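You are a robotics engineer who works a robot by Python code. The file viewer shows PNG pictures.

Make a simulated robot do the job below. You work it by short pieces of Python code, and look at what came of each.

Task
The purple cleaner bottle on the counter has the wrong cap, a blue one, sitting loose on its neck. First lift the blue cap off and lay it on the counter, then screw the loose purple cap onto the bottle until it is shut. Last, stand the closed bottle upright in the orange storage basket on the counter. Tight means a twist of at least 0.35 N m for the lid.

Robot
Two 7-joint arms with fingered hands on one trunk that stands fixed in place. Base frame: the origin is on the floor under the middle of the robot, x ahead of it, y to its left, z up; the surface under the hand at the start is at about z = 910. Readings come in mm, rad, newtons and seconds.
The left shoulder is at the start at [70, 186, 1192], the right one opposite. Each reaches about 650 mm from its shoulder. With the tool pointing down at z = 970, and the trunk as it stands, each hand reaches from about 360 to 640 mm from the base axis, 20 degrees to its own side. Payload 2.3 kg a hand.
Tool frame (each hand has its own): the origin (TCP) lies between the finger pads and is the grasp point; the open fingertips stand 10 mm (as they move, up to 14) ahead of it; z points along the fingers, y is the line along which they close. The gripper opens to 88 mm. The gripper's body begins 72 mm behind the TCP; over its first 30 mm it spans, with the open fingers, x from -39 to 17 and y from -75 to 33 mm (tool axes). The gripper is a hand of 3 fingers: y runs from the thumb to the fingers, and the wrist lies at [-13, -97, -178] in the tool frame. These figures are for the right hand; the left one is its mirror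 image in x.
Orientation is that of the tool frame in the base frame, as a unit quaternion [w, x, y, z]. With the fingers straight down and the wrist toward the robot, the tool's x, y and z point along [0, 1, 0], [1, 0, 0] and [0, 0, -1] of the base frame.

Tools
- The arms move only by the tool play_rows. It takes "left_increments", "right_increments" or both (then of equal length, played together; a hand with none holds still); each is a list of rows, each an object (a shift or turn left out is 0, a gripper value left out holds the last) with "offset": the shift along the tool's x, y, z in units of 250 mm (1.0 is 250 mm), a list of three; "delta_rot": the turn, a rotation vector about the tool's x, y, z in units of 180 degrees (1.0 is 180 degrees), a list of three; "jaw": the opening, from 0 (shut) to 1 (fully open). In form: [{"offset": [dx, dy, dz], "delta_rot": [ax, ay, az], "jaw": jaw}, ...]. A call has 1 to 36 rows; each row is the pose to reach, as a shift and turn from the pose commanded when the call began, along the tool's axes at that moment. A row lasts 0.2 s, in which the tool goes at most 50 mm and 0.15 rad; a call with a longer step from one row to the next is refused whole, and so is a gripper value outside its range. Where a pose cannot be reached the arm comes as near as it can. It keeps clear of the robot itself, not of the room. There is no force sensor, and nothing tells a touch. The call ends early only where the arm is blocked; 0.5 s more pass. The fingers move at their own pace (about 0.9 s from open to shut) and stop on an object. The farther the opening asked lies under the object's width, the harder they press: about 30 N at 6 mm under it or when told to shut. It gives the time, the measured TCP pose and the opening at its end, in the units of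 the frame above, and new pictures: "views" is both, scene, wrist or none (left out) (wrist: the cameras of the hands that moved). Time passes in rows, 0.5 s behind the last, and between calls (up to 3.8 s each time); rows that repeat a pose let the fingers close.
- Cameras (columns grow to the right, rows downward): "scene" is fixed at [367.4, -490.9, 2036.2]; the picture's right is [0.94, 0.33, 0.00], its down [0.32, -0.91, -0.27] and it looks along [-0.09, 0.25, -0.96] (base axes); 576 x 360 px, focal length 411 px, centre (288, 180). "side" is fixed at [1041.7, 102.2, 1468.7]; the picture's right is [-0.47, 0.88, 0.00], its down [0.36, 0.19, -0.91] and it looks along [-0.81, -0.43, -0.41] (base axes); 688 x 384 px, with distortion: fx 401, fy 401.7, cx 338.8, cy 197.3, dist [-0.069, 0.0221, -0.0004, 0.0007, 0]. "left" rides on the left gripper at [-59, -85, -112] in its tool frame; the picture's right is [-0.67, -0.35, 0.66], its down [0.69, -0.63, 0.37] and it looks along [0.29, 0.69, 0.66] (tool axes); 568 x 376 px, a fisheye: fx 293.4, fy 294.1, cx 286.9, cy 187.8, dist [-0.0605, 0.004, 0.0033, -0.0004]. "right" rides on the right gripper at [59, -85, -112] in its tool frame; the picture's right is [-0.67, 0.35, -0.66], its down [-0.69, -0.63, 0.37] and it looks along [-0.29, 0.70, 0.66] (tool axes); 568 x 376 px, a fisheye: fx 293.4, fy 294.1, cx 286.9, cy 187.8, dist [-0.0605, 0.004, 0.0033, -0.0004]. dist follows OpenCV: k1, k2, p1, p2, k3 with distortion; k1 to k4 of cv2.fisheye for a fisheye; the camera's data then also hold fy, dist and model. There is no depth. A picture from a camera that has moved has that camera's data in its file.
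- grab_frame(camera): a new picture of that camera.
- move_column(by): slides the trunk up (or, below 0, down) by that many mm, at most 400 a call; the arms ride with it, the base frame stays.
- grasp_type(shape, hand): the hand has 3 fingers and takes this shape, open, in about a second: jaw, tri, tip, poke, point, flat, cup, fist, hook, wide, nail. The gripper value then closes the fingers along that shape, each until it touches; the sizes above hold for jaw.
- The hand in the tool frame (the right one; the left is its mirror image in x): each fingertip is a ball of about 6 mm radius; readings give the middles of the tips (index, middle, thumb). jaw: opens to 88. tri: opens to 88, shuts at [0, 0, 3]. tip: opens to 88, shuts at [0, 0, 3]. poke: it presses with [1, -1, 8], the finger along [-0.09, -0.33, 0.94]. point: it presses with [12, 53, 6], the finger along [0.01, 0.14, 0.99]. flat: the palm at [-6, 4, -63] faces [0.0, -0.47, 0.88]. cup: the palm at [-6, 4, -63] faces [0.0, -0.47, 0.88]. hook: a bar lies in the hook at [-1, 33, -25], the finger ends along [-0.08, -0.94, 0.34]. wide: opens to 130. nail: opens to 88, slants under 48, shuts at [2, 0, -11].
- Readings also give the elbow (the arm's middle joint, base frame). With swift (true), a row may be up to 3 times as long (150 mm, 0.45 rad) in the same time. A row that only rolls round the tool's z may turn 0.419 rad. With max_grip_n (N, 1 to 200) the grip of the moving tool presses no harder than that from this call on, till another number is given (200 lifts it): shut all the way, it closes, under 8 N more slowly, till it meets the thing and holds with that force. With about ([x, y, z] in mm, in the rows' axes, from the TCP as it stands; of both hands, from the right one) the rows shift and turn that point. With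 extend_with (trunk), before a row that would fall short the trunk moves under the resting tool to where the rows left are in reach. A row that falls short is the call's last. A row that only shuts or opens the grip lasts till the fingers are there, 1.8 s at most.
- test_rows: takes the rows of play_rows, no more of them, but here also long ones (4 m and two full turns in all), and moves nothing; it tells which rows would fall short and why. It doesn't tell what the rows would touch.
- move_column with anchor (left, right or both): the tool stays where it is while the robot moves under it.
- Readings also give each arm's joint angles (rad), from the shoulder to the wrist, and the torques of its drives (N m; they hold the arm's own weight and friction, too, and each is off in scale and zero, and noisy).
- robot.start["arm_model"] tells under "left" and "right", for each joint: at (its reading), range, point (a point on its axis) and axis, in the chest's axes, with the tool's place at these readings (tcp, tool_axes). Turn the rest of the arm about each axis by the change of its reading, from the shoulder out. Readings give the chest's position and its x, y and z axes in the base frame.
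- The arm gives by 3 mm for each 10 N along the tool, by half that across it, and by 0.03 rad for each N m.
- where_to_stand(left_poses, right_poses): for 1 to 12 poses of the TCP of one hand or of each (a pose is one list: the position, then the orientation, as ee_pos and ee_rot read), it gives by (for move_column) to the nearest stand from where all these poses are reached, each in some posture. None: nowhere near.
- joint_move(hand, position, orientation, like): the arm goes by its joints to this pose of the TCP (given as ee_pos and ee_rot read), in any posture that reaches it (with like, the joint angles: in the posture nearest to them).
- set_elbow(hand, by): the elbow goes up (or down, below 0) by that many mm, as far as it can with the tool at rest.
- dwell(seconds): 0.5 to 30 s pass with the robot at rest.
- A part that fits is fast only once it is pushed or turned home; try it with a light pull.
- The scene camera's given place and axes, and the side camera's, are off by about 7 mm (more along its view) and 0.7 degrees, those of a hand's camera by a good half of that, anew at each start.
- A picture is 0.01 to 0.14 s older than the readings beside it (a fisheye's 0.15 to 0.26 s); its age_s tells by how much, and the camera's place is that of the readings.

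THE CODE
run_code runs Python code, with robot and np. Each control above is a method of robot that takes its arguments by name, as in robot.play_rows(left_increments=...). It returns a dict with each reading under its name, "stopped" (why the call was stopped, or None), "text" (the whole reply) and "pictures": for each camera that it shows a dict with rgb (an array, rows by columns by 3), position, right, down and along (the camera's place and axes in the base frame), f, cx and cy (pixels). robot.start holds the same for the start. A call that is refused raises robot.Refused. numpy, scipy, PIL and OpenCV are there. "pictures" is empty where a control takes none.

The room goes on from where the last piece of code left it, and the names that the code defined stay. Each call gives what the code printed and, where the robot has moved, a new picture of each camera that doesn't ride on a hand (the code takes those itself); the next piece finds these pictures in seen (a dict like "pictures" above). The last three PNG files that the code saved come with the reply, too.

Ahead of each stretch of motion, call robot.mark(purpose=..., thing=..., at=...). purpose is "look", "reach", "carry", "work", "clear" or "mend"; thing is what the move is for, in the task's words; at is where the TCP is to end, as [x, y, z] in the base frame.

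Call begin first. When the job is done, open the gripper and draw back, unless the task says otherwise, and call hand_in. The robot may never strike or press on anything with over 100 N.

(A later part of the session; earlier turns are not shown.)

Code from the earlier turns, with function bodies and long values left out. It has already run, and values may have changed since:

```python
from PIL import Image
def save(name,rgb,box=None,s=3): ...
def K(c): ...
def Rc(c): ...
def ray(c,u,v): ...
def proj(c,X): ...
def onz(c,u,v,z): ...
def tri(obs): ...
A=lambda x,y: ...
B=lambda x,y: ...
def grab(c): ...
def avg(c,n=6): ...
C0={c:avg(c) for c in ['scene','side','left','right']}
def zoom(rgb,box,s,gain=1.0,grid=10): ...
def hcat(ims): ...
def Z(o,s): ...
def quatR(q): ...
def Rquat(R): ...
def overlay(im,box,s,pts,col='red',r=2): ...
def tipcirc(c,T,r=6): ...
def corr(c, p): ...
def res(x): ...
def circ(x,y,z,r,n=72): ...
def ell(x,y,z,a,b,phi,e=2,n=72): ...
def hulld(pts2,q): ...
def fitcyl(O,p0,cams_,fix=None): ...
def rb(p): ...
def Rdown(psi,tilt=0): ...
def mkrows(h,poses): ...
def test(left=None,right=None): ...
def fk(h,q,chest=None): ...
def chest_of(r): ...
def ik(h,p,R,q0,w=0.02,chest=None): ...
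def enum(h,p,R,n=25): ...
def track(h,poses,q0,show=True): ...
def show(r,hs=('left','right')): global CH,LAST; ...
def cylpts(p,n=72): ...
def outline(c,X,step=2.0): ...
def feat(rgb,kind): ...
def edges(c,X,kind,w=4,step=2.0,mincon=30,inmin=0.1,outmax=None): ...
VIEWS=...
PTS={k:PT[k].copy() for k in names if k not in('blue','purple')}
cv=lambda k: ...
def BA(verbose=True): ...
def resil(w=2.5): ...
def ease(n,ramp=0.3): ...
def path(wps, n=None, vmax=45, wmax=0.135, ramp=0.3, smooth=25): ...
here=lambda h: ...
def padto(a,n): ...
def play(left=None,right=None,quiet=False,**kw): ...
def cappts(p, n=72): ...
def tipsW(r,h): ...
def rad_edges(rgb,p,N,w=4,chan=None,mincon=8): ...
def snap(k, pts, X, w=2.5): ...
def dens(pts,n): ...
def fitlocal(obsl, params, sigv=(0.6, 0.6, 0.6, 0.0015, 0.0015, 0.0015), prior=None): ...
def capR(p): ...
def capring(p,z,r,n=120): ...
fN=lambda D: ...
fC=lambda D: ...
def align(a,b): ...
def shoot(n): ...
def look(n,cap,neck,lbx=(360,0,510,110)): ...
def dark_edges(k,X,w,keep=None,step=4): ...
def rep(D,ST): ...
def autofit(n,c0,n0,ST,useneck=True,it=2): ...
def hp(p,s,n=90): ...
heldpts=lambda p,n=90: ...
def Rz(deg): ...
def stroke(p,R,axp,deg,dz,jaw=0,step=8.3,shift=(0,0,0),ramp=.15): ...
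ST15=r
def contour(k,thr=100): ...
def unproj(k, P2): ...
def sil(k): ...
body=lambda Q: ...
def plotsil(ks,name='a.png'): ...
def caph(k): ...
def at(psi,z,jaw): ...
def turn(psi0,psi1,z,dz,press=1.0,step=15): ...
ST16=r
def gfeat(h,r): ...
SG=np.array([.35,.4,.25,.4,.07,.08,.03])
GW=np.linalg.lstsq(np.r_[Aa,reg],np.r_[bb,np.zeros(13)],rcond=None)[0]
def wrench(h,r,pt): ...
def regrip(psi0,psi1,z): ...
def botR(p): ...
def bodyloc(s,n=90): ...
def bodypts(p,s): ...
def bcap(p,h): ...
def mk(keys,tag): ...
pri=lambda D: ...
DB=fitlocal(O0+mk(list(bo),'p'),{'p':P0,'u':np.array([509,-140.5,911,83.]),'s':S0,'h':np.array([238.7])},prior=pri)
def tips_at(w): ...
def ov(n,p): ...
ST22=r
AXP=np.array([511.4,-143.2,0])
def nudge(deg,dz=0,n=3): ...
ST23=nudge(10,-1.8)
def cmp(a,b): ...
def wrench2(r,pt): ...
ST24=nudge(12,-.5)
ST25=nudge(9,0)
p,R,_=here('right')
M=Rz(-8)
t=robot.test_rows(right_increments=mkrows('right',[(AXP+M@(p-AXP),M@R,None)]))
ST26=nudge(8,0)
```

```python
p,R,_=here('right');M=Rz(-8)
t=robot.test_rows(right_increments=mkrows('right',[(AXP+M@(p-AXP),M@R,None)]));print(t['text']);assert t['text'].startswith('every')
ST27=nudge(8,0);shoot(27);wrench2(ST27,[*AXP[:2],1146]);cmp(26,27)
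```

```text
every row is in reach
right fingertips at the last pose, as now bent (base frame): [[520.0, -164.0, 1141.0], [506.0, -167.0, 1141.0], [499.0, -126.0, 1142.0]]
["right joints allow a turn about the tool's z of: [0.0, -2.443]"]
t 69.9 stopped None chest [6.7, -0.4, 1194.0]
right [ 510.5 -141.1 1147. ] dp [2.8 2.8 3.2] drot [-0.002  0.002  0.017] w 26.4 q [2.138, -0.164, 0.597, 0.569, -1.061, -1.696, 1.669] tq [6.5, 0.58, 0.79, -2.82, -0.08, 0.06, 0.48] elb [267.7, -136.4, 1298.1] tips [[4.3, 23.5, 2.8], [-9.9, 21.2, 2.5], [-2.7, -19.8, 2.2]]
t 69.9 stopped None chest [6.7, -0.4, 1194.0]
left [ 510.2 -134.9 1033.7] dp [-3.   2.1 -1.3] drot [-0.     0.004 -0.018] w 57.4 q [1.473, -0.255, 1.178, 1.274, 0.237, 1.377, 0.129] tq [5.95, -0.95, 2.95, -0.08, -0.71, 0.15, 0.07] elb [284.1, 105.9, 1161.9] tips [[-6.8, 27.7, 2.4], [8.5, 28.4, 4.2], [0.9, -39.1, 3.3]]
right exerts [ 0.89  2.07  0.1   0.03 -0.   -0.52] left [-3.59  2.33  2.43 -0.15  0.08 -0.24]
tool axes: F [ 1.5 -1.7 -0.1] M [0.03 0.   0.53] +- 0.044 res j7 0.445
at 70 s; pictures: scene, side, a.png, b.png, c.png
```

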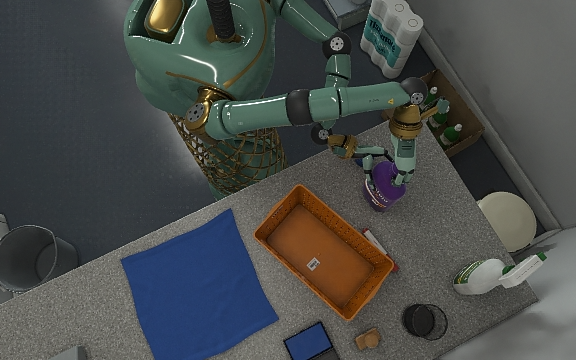

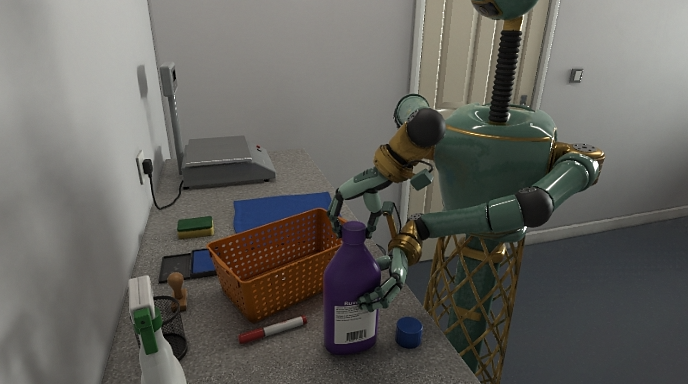

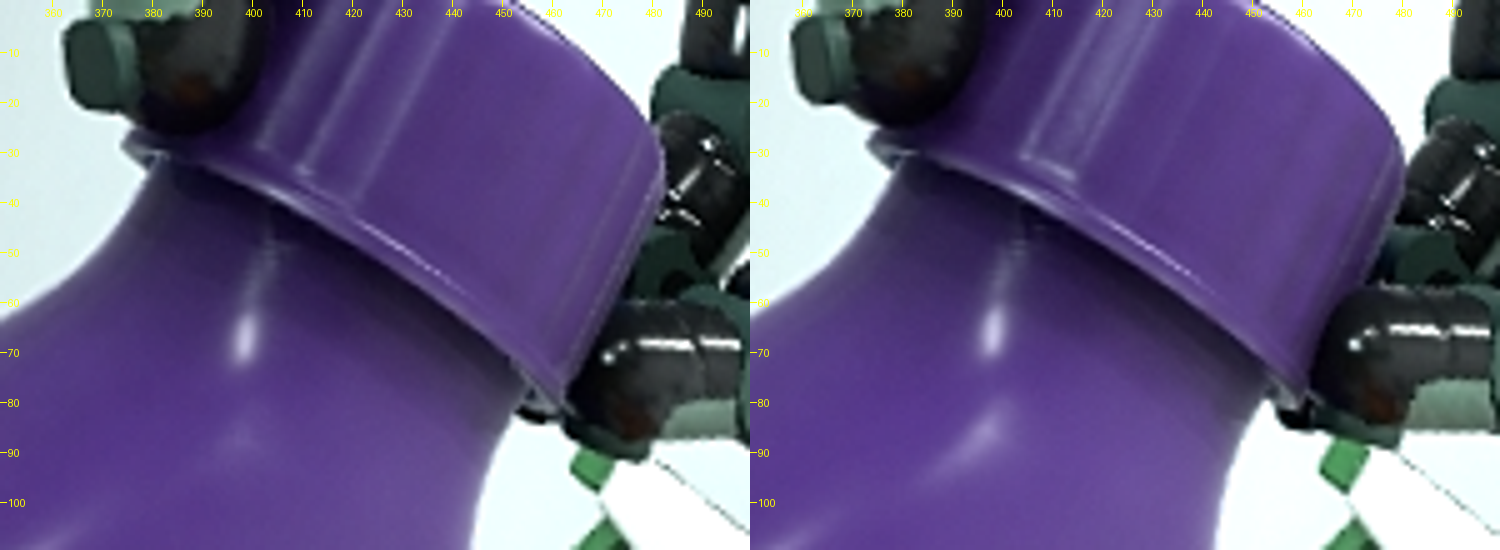

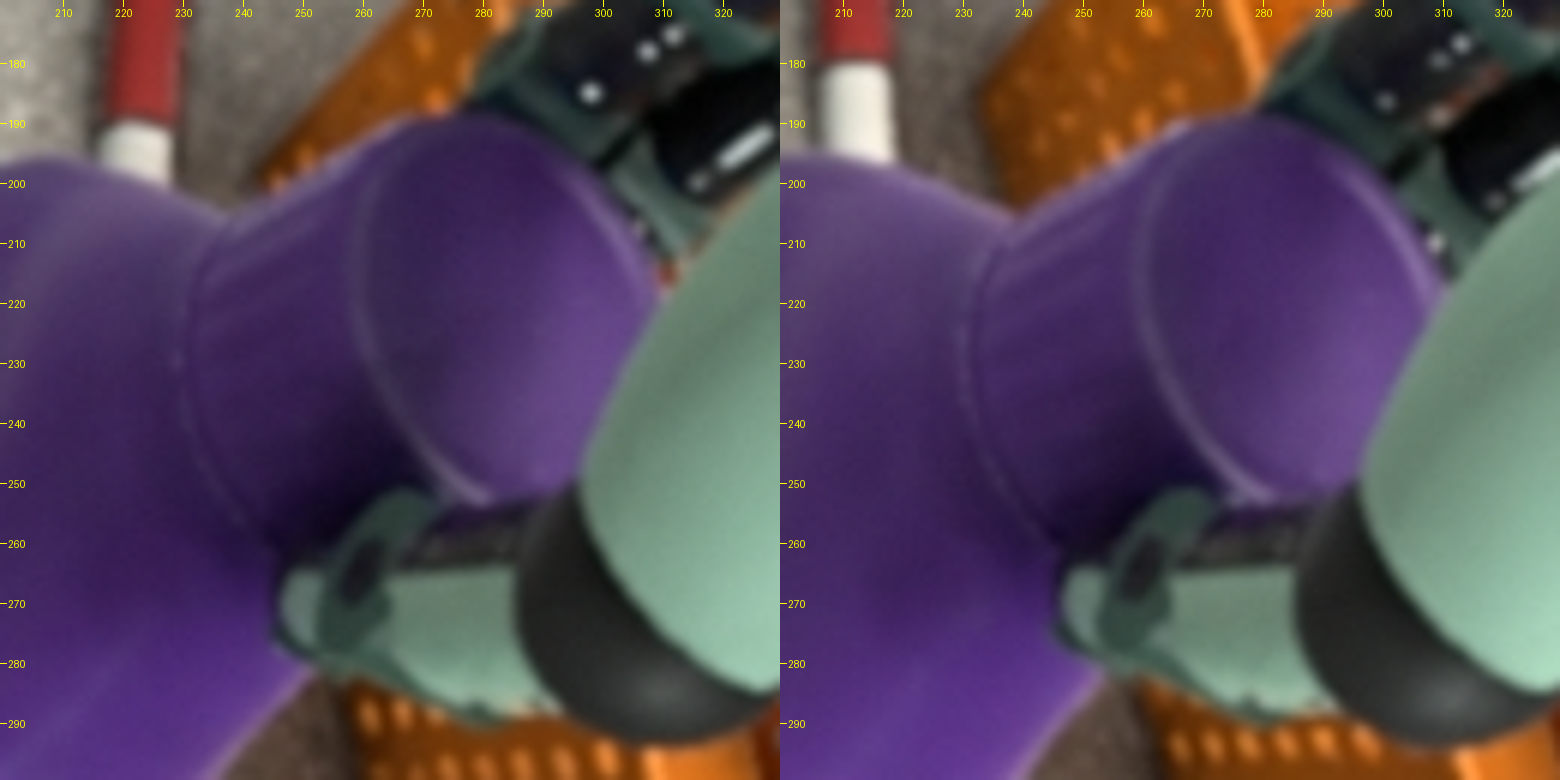

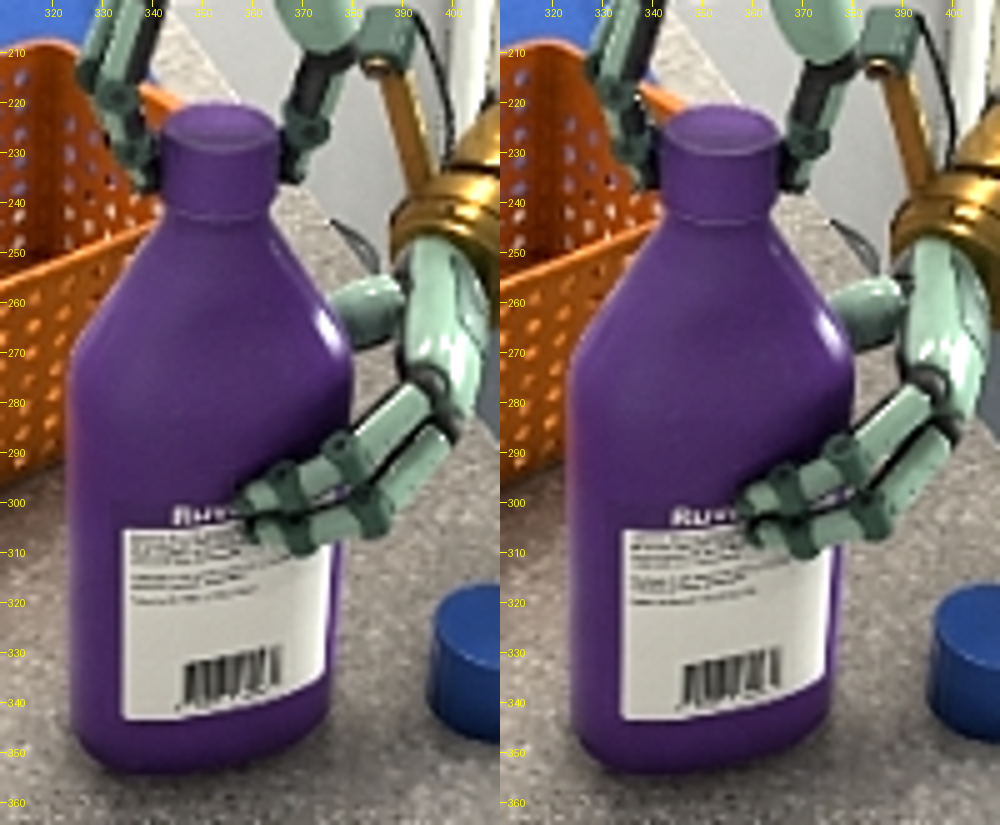

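```python
p,R,_=here('right');pl,Rl_,_=here('left')
def rot_at(deg,d):M=Rz(deg);return (AXP+M@(p-AXP)+np.array(d,float),M@R,0.0)
Rr=[rot_at(2.5,[0,0,1]),rot_at(4,[0,0,2]),rot_at(4,[0,0,2]),rot_at(5,[0,0,5]),rot_at(7,[0,0,9]),rot_at(10,[0,0,14]),rot_at(13,[-1,-1,19]),rot_at(15,[-2,-2,22])]
Lb=path([(pl,Rl_,.8),(pl-75*Rl_[:,2],Rl_,.8),([432,-45,1078],Rdown(46,-66),.8)],n=6,smooth=25)
Ll=[(pl,Rl_,.55),(pl,Rl_,.8)]+Lb
t=robot.test_rows(left_increments=mkrows('left',Ll),right_increments=mkrows('right',Rr));print(t['text']);assert t['text'].startswith('every')
robot.mark(purpose='clear',thing='purple cleaner bottle',at=Ll[-1][0].tolist())
r=play(Ll,Rr);ST28=r;shoot(28);VIEWS['s28']=('scene',avg('scene',4))
wrench2(r,r['right_ee_pos']);cmp(27,28)
print({k:PTS[k].round(0) for k in ['N1','F1','F2','N2','stick']},np.mean([PTS[k] for k in ['N1','F1','F2','N2']],0))
```

```text
every row is in reach
left fingertips at the last pose, as now bent (base frame): [[453.0, -27.0, 1081.0], [449.0, -23.0, 1067.0], [404.0, -73.0, 1075.0]]
right fingertips at the last pose, as now bent (base frame): [[522.0, -164.0, 1163.0], [509.0, -170.0, 1163.0], [493.0, -131.0, 1164.0]]
["left joints allow a turn about the tool's z of: [2.618, -4.538]", "right joints allow a turn about the tool's z of: [0.175, -2.094]"]
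t 72.7 stopped None chest [8.8, -1.7, 1192.3]
left [ 430.3  -43.6 1077.7] dp [-1.7  1.4 -0.3] drot [ 0.002  0.003 -0.004] w 99.1 q [1.658, 0.141, 1.257, 2.157, 0.333, 1.801, 0.148] tq [4.68, 0.7, 2.79, -0.09, -0.51, 0.12, -0.04] elb [295.6, 192.8, 1203.5] tips [[-4.8, 55.0, 0.4], [9.8, 58.1, -1.4], [0.1, -57.9, -3.3]]
right [ 505.4 -147.8 1167.3] dp [-0.6 -1.   1.5] drot [ 0.005 -0.003 -0.004] w 25.6 q [2.354, -0.023, 0.635, 0.951, -1.072, -1.501, 1.599] tq [8.62, 0.87, 1.41, -4.91, -0.82, 0.03, 0.02] elb [245.6, -164.5, 1340.7] tips [[5.6, 24.3, 2.5], [-9.1, 21.6, 3.6], [-1.8, -20.4, 1.6]]
tool axes: F [-0.5 -0.6 -7. ] M [ 0.08 -0.   -0.05] +- 0.043 res j7 -0.015
{'N1': array([ 302., -215., 1027.]), 'F1': array([ 576., -329., 1025.]), 'F2': array([ 511., -485., 1023.]), 'N2': array([ 238., -370., 1029.]), 'stick': array([ 398., -379.,  914.])} [ 406.696 -349.675 1026.141]
at 73 s; pictures: scene, side, a.png, b.png, c.png
```

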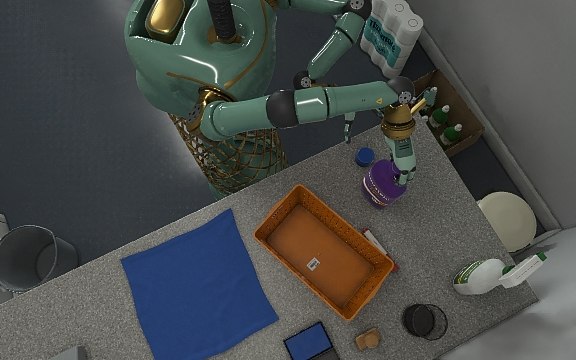

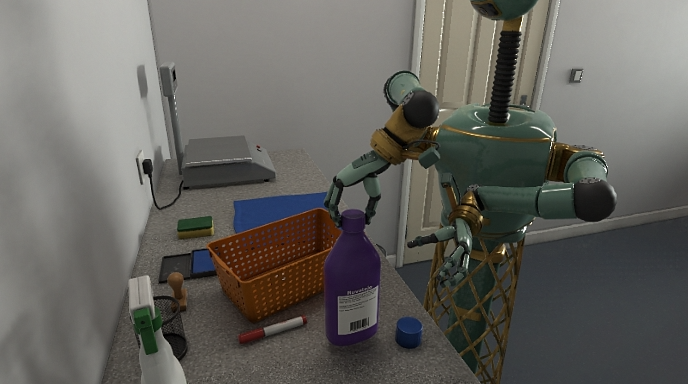

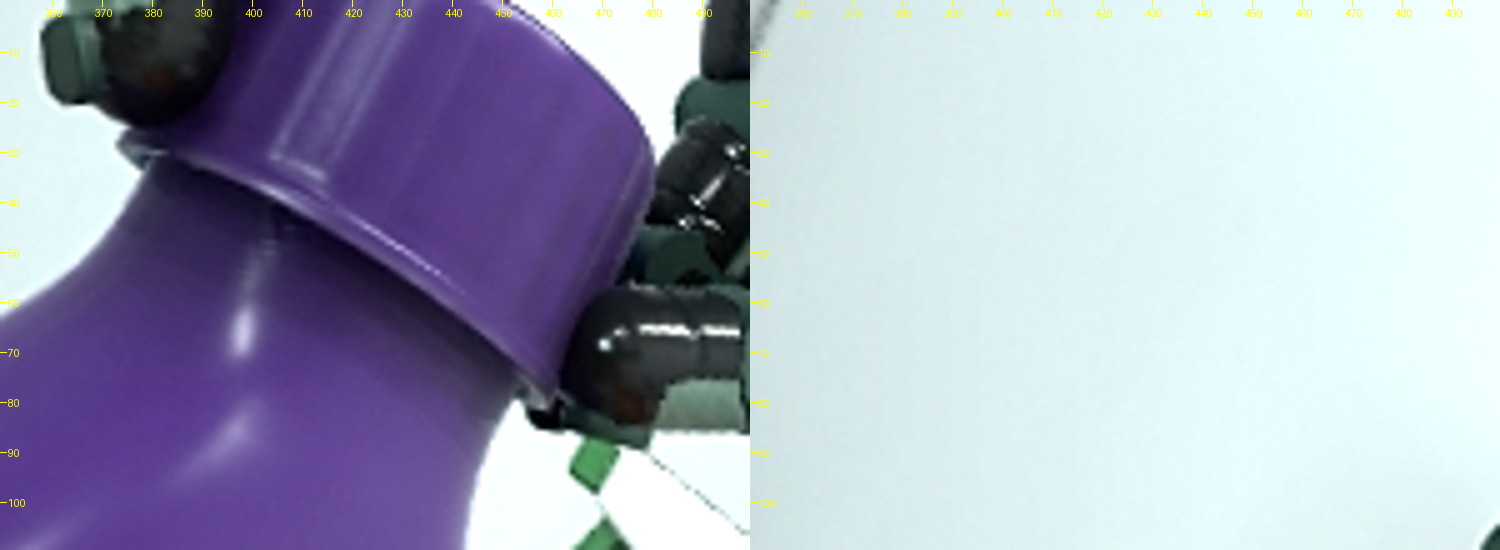

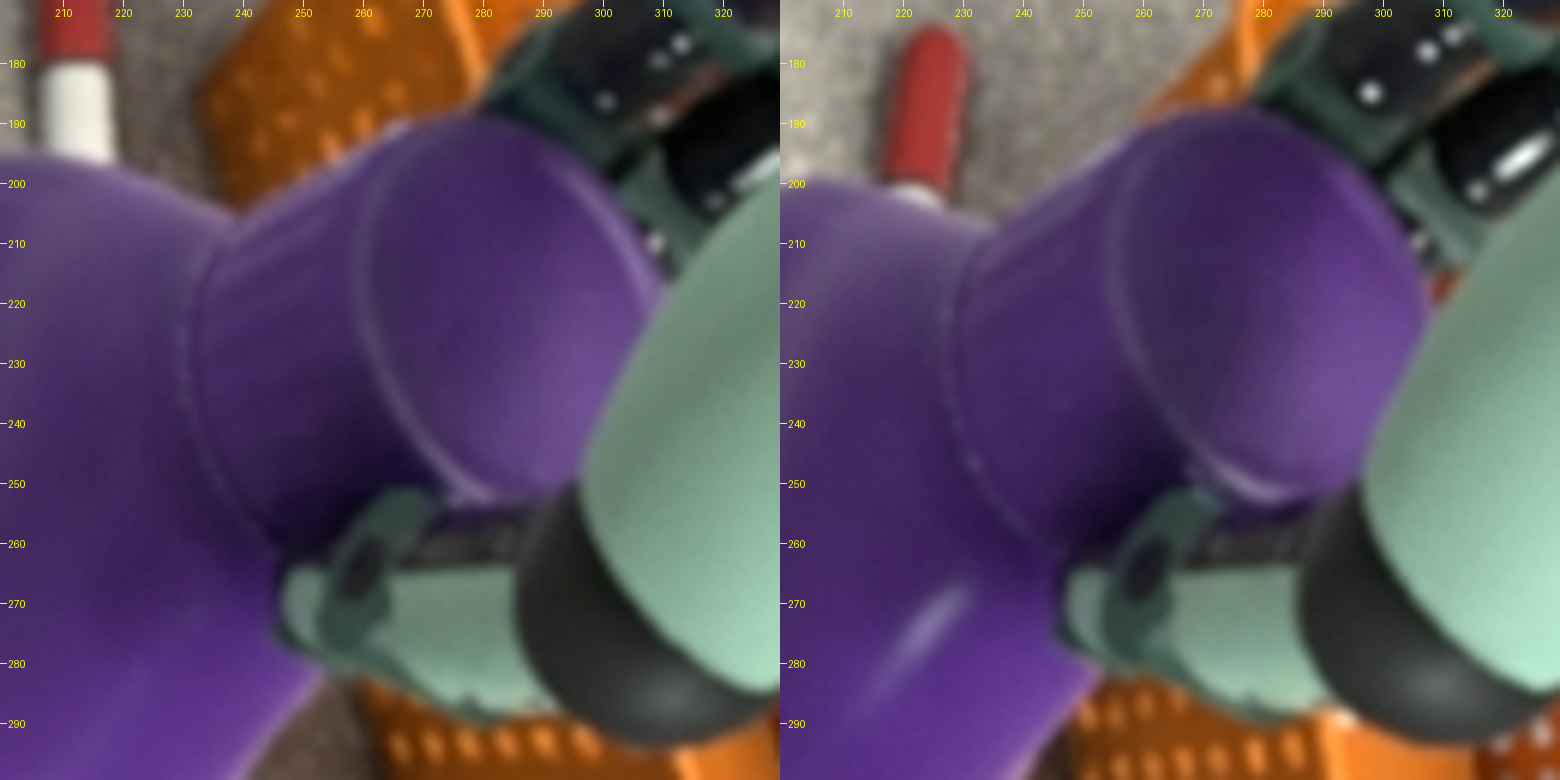

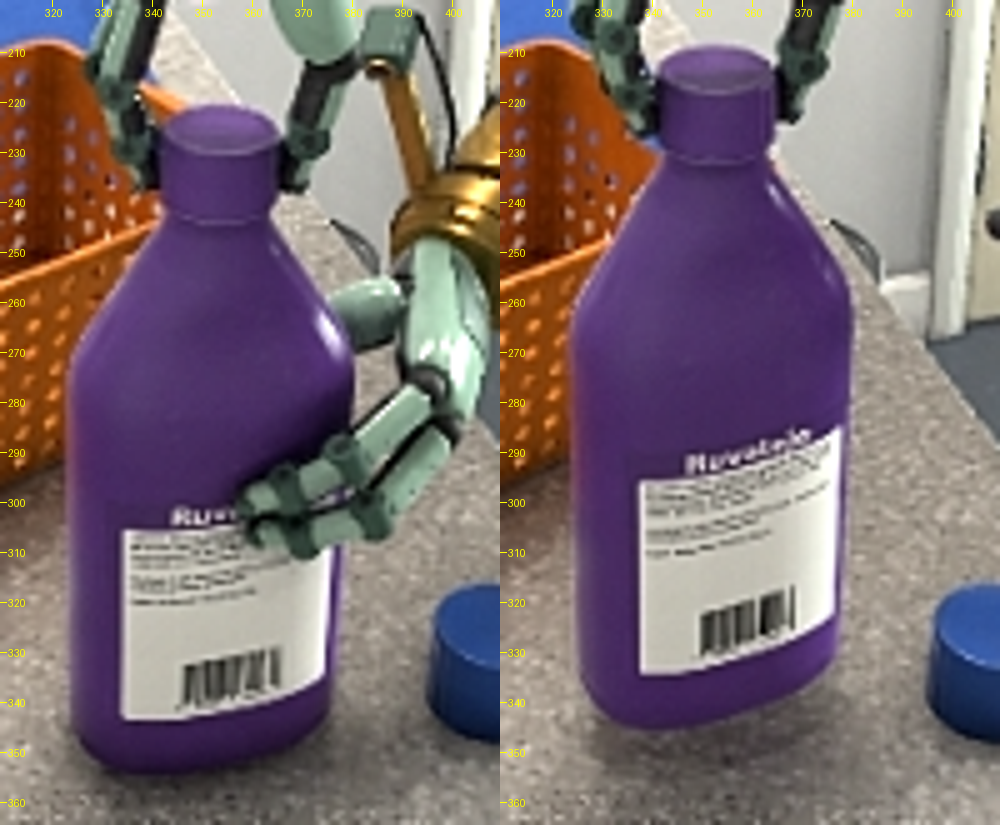

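```python
RB=Rdown(-46);bc=np.array([406.7,-349.7]);tb=bc-(RB@np.array([3,1,0]))[:2]
Rr=path([here('right'),([490,-163,1245],Rdown(-45),0),([470,-190,1295],Rdown(-40),0),([*(tb+[4,12]),1297],RB,0),([*tb,1250],RB,0),([*tb,1160],RB,0)],vmax=30,smooth=35,ramp=.18)
N1_,F1_=PTS['N1'][:2],PTS['F1'][:2];u=(F1_-N1_)/np.linalg.norm(F1_-N1_);nn=np.array([-u[1],u[0]])
print(len(Rr),[(int((p[:2]-N1_)@nn),int(p[2]-236.5-1027)) for p,R,j in Rr])
t=robot.test_rows(right_increments=mkrows('right',Rr));print(t['text']);assert t['text'].startswith('every')
assert all(abs((p[:2]-N1_)@nn)>58 or p[2]-236.5-1027>15 for p,R,j in Rr)
robot.mark(purpose='carry',thing='purple cleaner bottle',at=[*tb,1147])
r=play(None,Rr);ST29=r;shoot(29);VIEWS['s29']=('scene',avg('scene',4))
wrench2(r,r['right_ee_pos'])
pp=np.r_[bc,923,0,0,274]
ims=[]
for k,bx,s in [('d29',(190,120,380,330),4),('s29',(245,175,410,330),5)]:
    im=zoom(VIEWS[k][1]['rgb'],bx,s,1.8,0);overlay(im,bx,s,proj(cv(k),np.r_[bodypts(pp,DB['s']),bcap(pp,DB['h'][0])])[::3],'lime',0);ims.append(im)
hcat(ims).save('a.png');save('b.png',np.clip(VIEWS['r29'][1]['rgb']*1.7,0,255),None,2)
```

```text
17 [(139, -90), (133, -70), (126, -43), (116, -15), (101, 9), (81, 28), (53, 31), (23, 32), (-6, 32), (-36, 33), (-64, 31), (-79, 11), (-85, -17), (-86, -46), (-86, -75), (-86, -95), (-86, -103)]
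every row is in reach
right fingertips at the last pose, as now bent (base frame): [[425.0, -364.0, 1157.0], [412.0, -372.0, 1157.0], [389.0, -338.0, 1158.0]]
["right joints allow a turn about the tool's z of: [1.571, -2.094]"]
t 76.6 stopped None chest [7.9, -4.8, 1190.6]
right [ 402.8 -352.1 1159.4] dp [-1.  -1.  -0.6] drot [0.003 0.003 0.003] w 25.6 q [2.737, 1.084, 0.759, 1.822, -1.691, -1.574, 1.314] tq [6.16, -5.09, 7.15, -2.83, -0.83, 0.31, 0.04] elb [135.6, -379.1, 1296.7] tips [[5.6, 24.3, 2.5], [-10.3, 20.1, 2.7], [-0.2, -20.1, 3.1]]
tool axes: F [ -0.3  -3.2 -11.7] M [ 0.03 -0.01 -0.04] +- 0.044 res j7 0.006
at 77 s; pictures: scene, side, a.png, b.png
```

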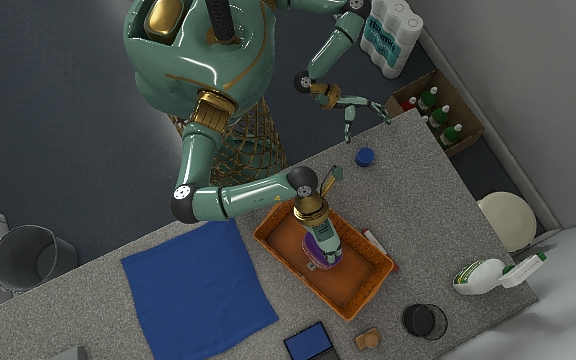

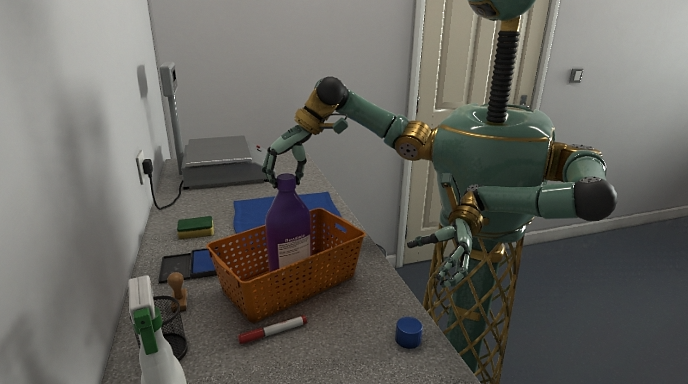

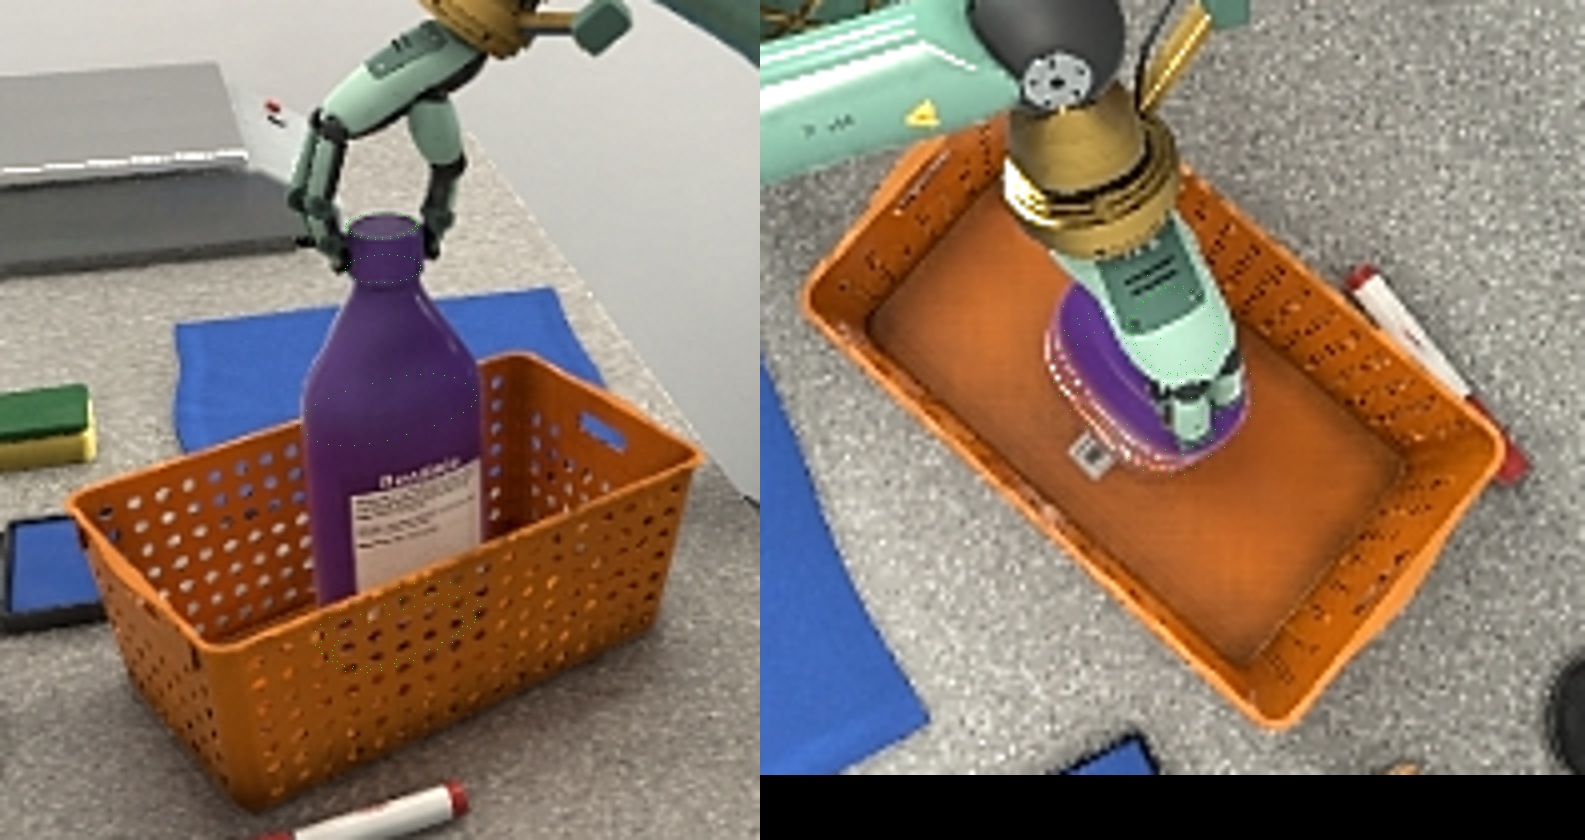

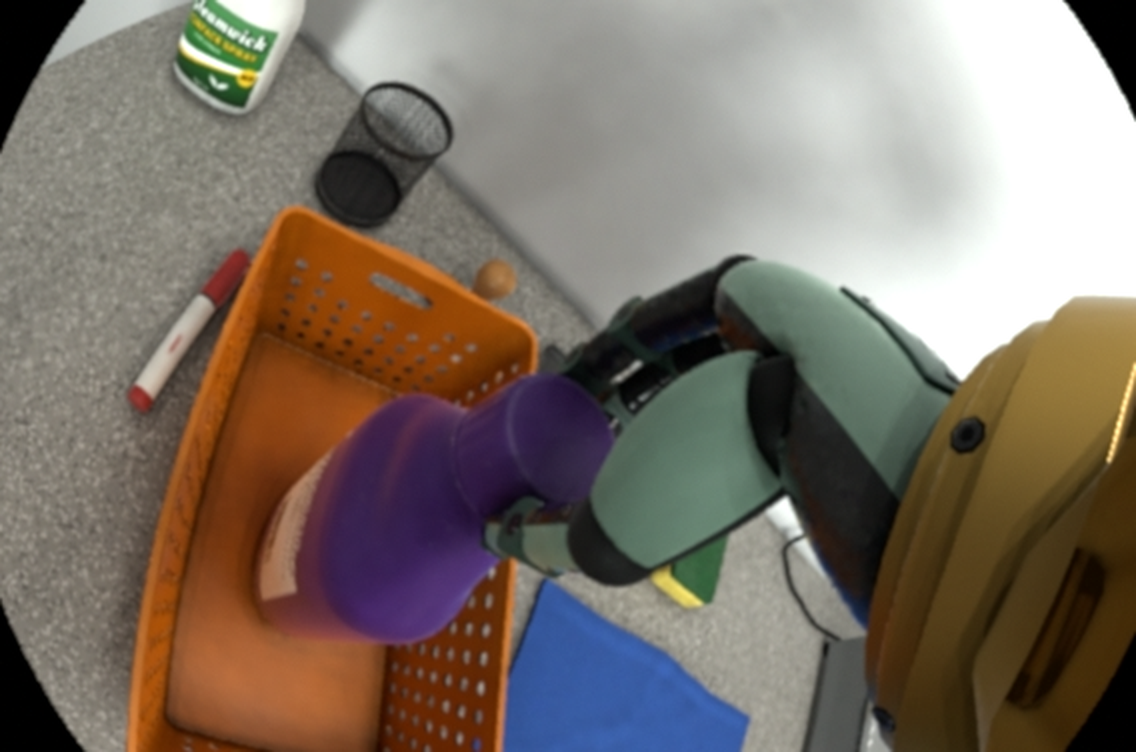

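```python
p,R,_=here('right')
robot.mark(purpose='carry',thing='purple cleaner bottle',at=(p+[0,0,-14]).tolist())
r=play(None,[(p+[0,0,-z],R,0.0) for z in [4,8.5,12,14]]);ST30=r;shoot(30)
wrench2(r,r['right_ee_pos'])
hcat([zoom(VIEWS['d%d'%k][1]['rgb'],(250,150,330,290),6,2) for k in(29,30)]).save('a.png')
```

```text
["right joints allow a turn about the tool's z of: [1.571, -2.094]"]
t 77.9 stopped None chest [2.4, -3.0, 1192.3]
right [ 399.8 -353.  1151.2] dp [-4.  -1.9  5.2] drot [ 0.003 -0.001  0.003] w 25.5 q [2.721, 1.105, 0.738, 1.838, -1.717, -1.548, 1.328] tq [1.92, -4.13, 2.9, -1.32, -0.04, 0.25, 0.0] elb [132.2, -383.2, 1291.0] tips [[6.4, 22.4, 2.8], [-9.5, 19.4, 3.1], [-2.1, -20.7, 2.3]]
tool axes: F [1.2 0.1 3.5] M [-0.06 -0.02 -0.04] +- 0.044 res j7 -0.035
at 78 s; pictures: scene, side, a.png
```

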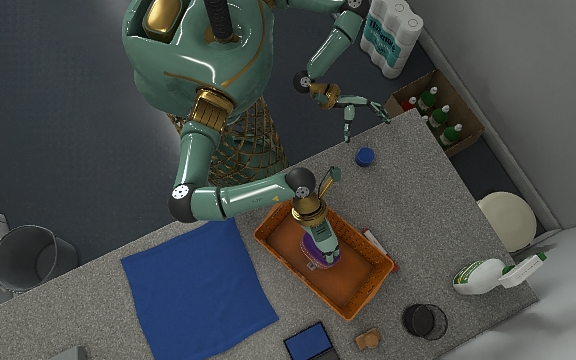

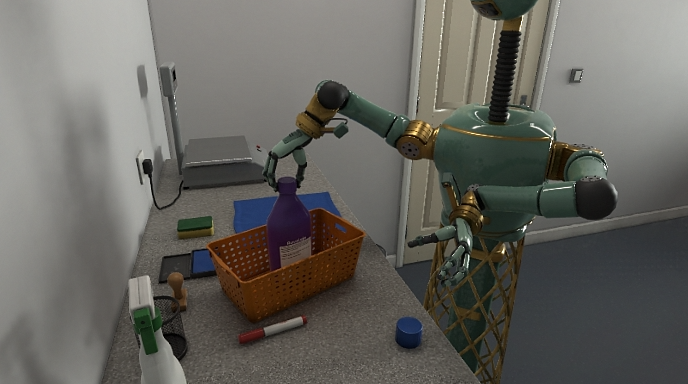

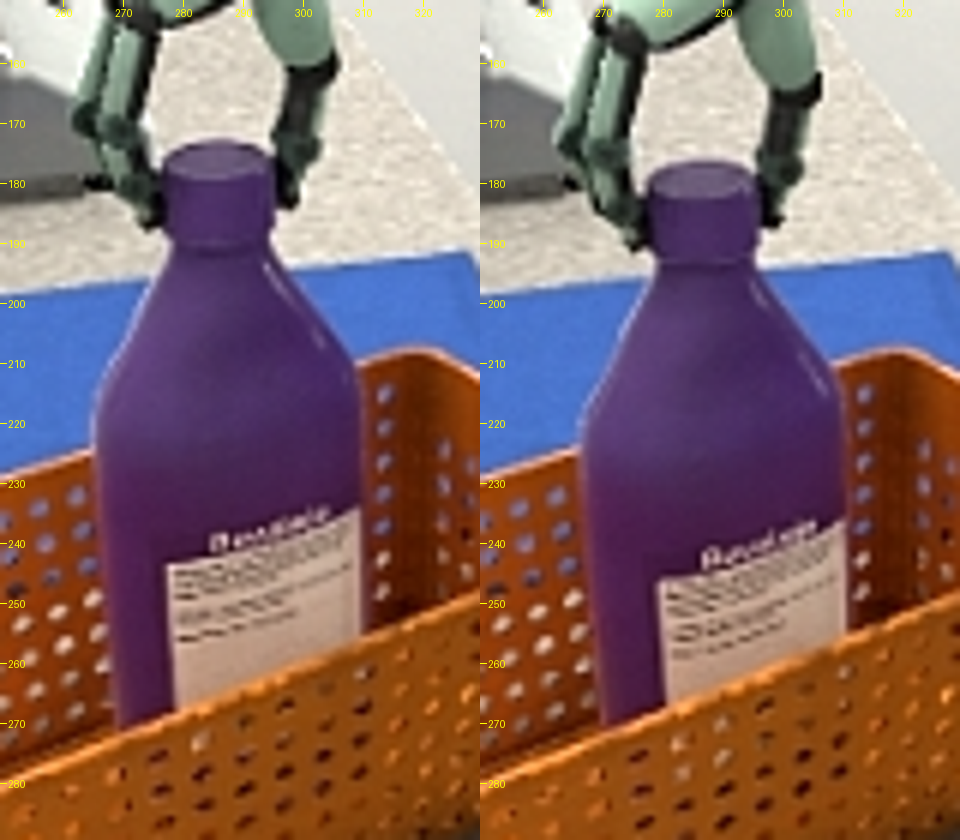

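```python
p,R,_=here('right');p=p+[-1,0,3]
Rr=[(p,R,.5),(p,R,.85)]+path([(p,R,.85),(p+[0,0,60],R,1),(p+[-35,5,105],Rdown(-38),1)],smooth=25,vmax=35)
t=robot.test_rows(right_increments=mkrows('right',Rr));print(t['text']);assert t['text'].startswith('every')
robot.mark(purpose='clear',thing='purple cleaner bottle',at=Rr[-1][0].tolist())
r=play(None,Rr);ST31=r;shoot(31);VIEWS['s31']=('scene',avg('scene',4))
pp=np.r_[405,-350,914,0,0,274]
ims=[]
for k,bx,s in [('d31',(190,120,440,360),3),('s31',(245,140,420,330),4)]:
    im=zoom(VIEWS[k][1]['rgb'],bx,s,1.8,0);overlay(im,bx,s,proj(cv(k),np.r_[bodypts(pp,DB['s']),bcap(pp,DB['h'][0])])[::3],'lime',0);ims.append(im)
hcat(ims).save('a.png');save('b.png',np.clip(VIEWS['r31'][1]['rgb']*1.7,0,255),None,2)
hcat([Image.fromarray(np.clip(128+1.5*(VIEWS[a][1]['rgb']-C0[b]['rgb']),0,255).astype(np.uint8)) for a,b in [('s31','scene'),('d31','side')]]).save('c.png')
```

```text
every row is in reach
right fingertips at the last pose, as now bent (base frame): [[390.0, -355.0, 1251.0], [378.0, -365.0, 1251.0], [351.0, -335.0, 1252.0]]
["right joints allow a turn about the tool's z of: [1.396, -1.745]"]
t 81.4 stopped None chest [4.7, -3.6, 1190.5]
right [ 367.2 -346.  1253.1] dp [-0.6  0.1 -0.9] drot [ 0.002  0.005 -0.001] w 80.7 q [2.873, 1.026, 0.949, 1.625, -1.543, -1.787, 0.998] tq [3.17, -3.72, 3.3, -1.0, -0.24, 0.15, 0.02] elb [119.2, -373.2, 1317.6] tips [[4.6, 48.9, 2.8], [-9.1, 50.1, 2.8], [0.2, -50.2, 1.2]]
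at 87 s; pictures: scene, side, a.png, b.png, c.png
```

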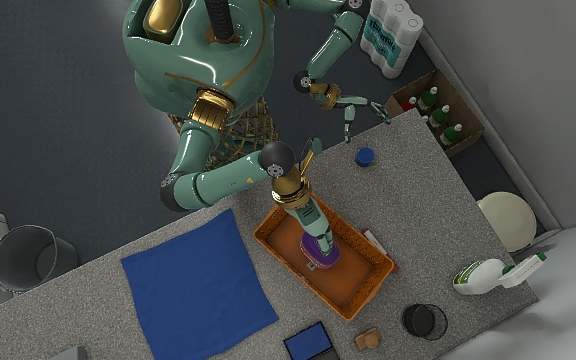

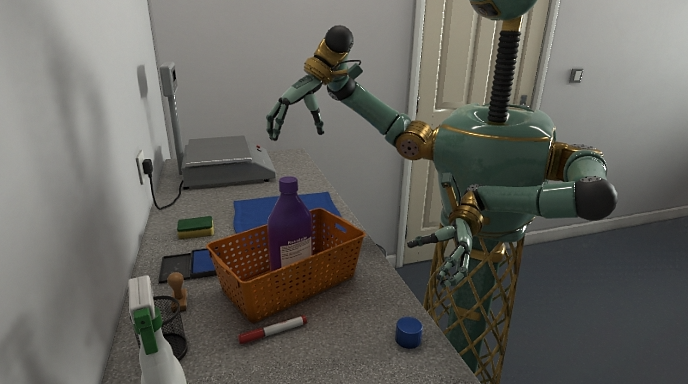

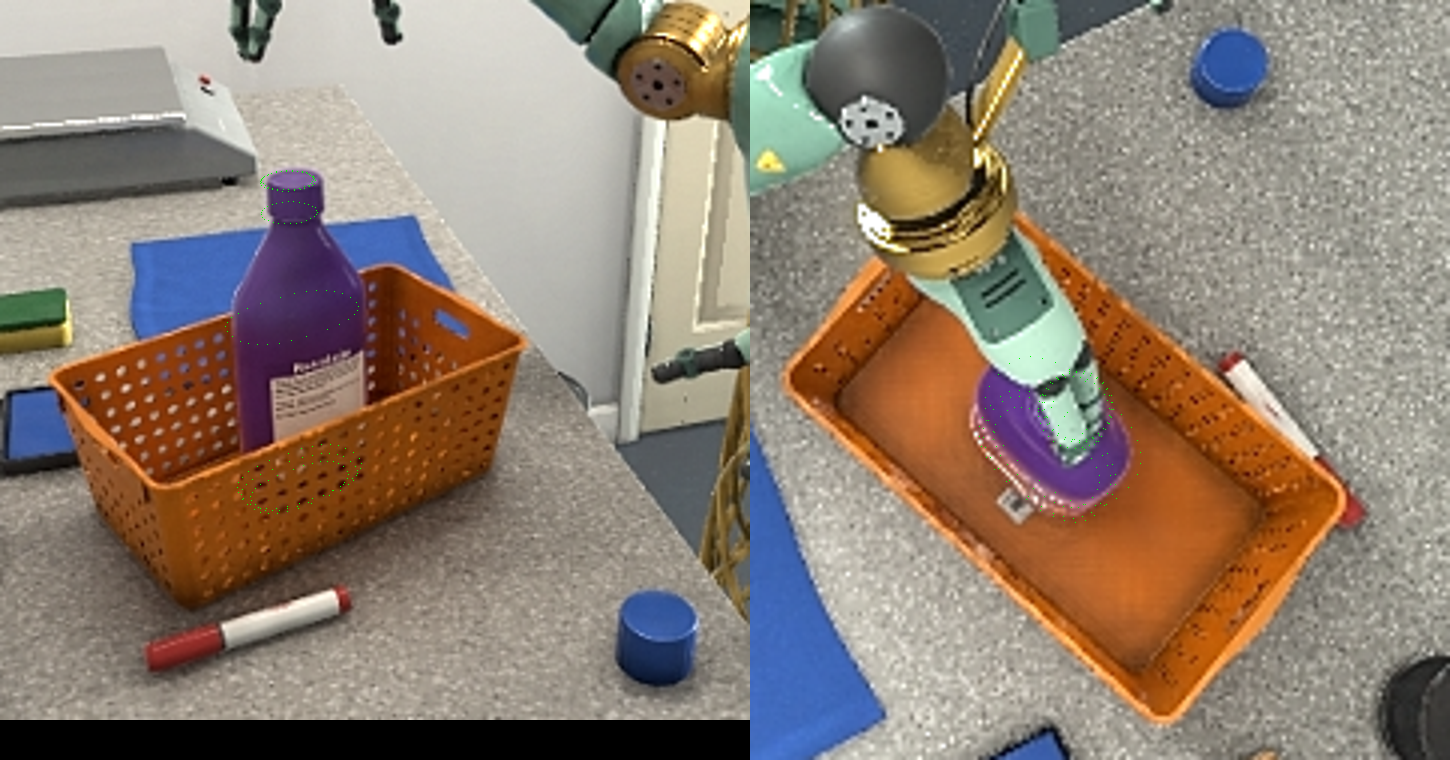

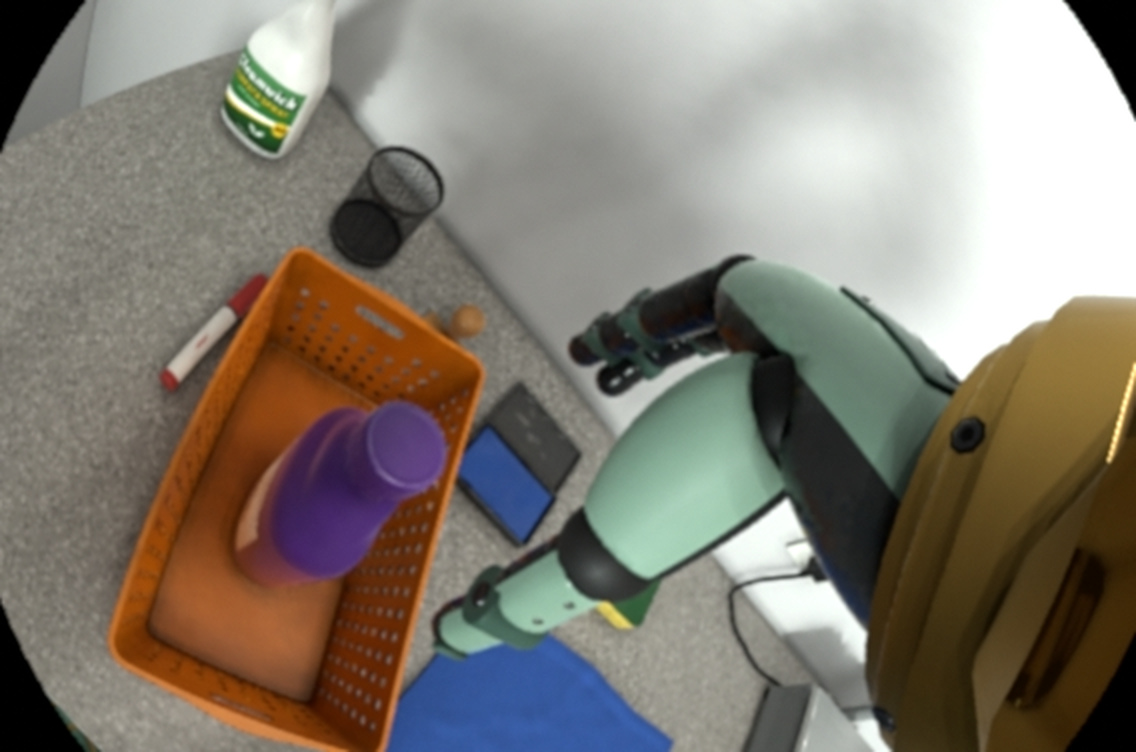

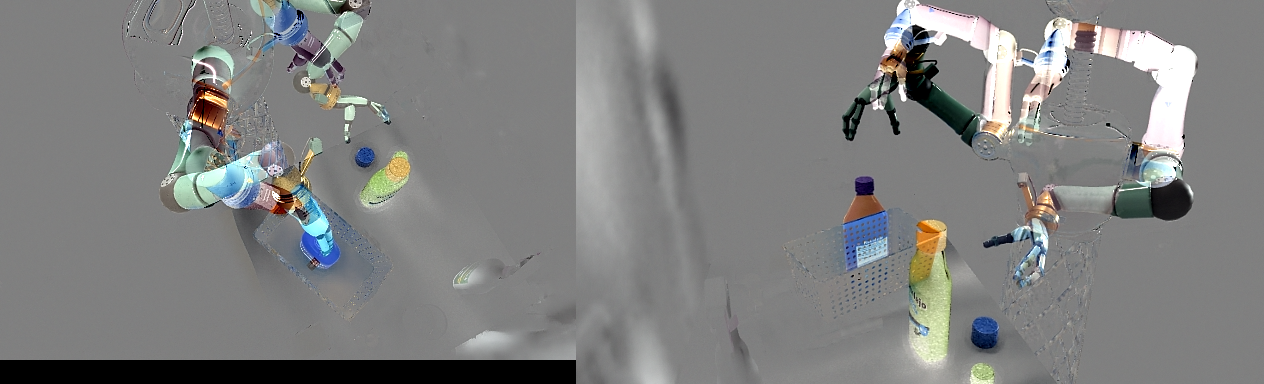

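Request:
hand_in()

```text
Handed in.
```

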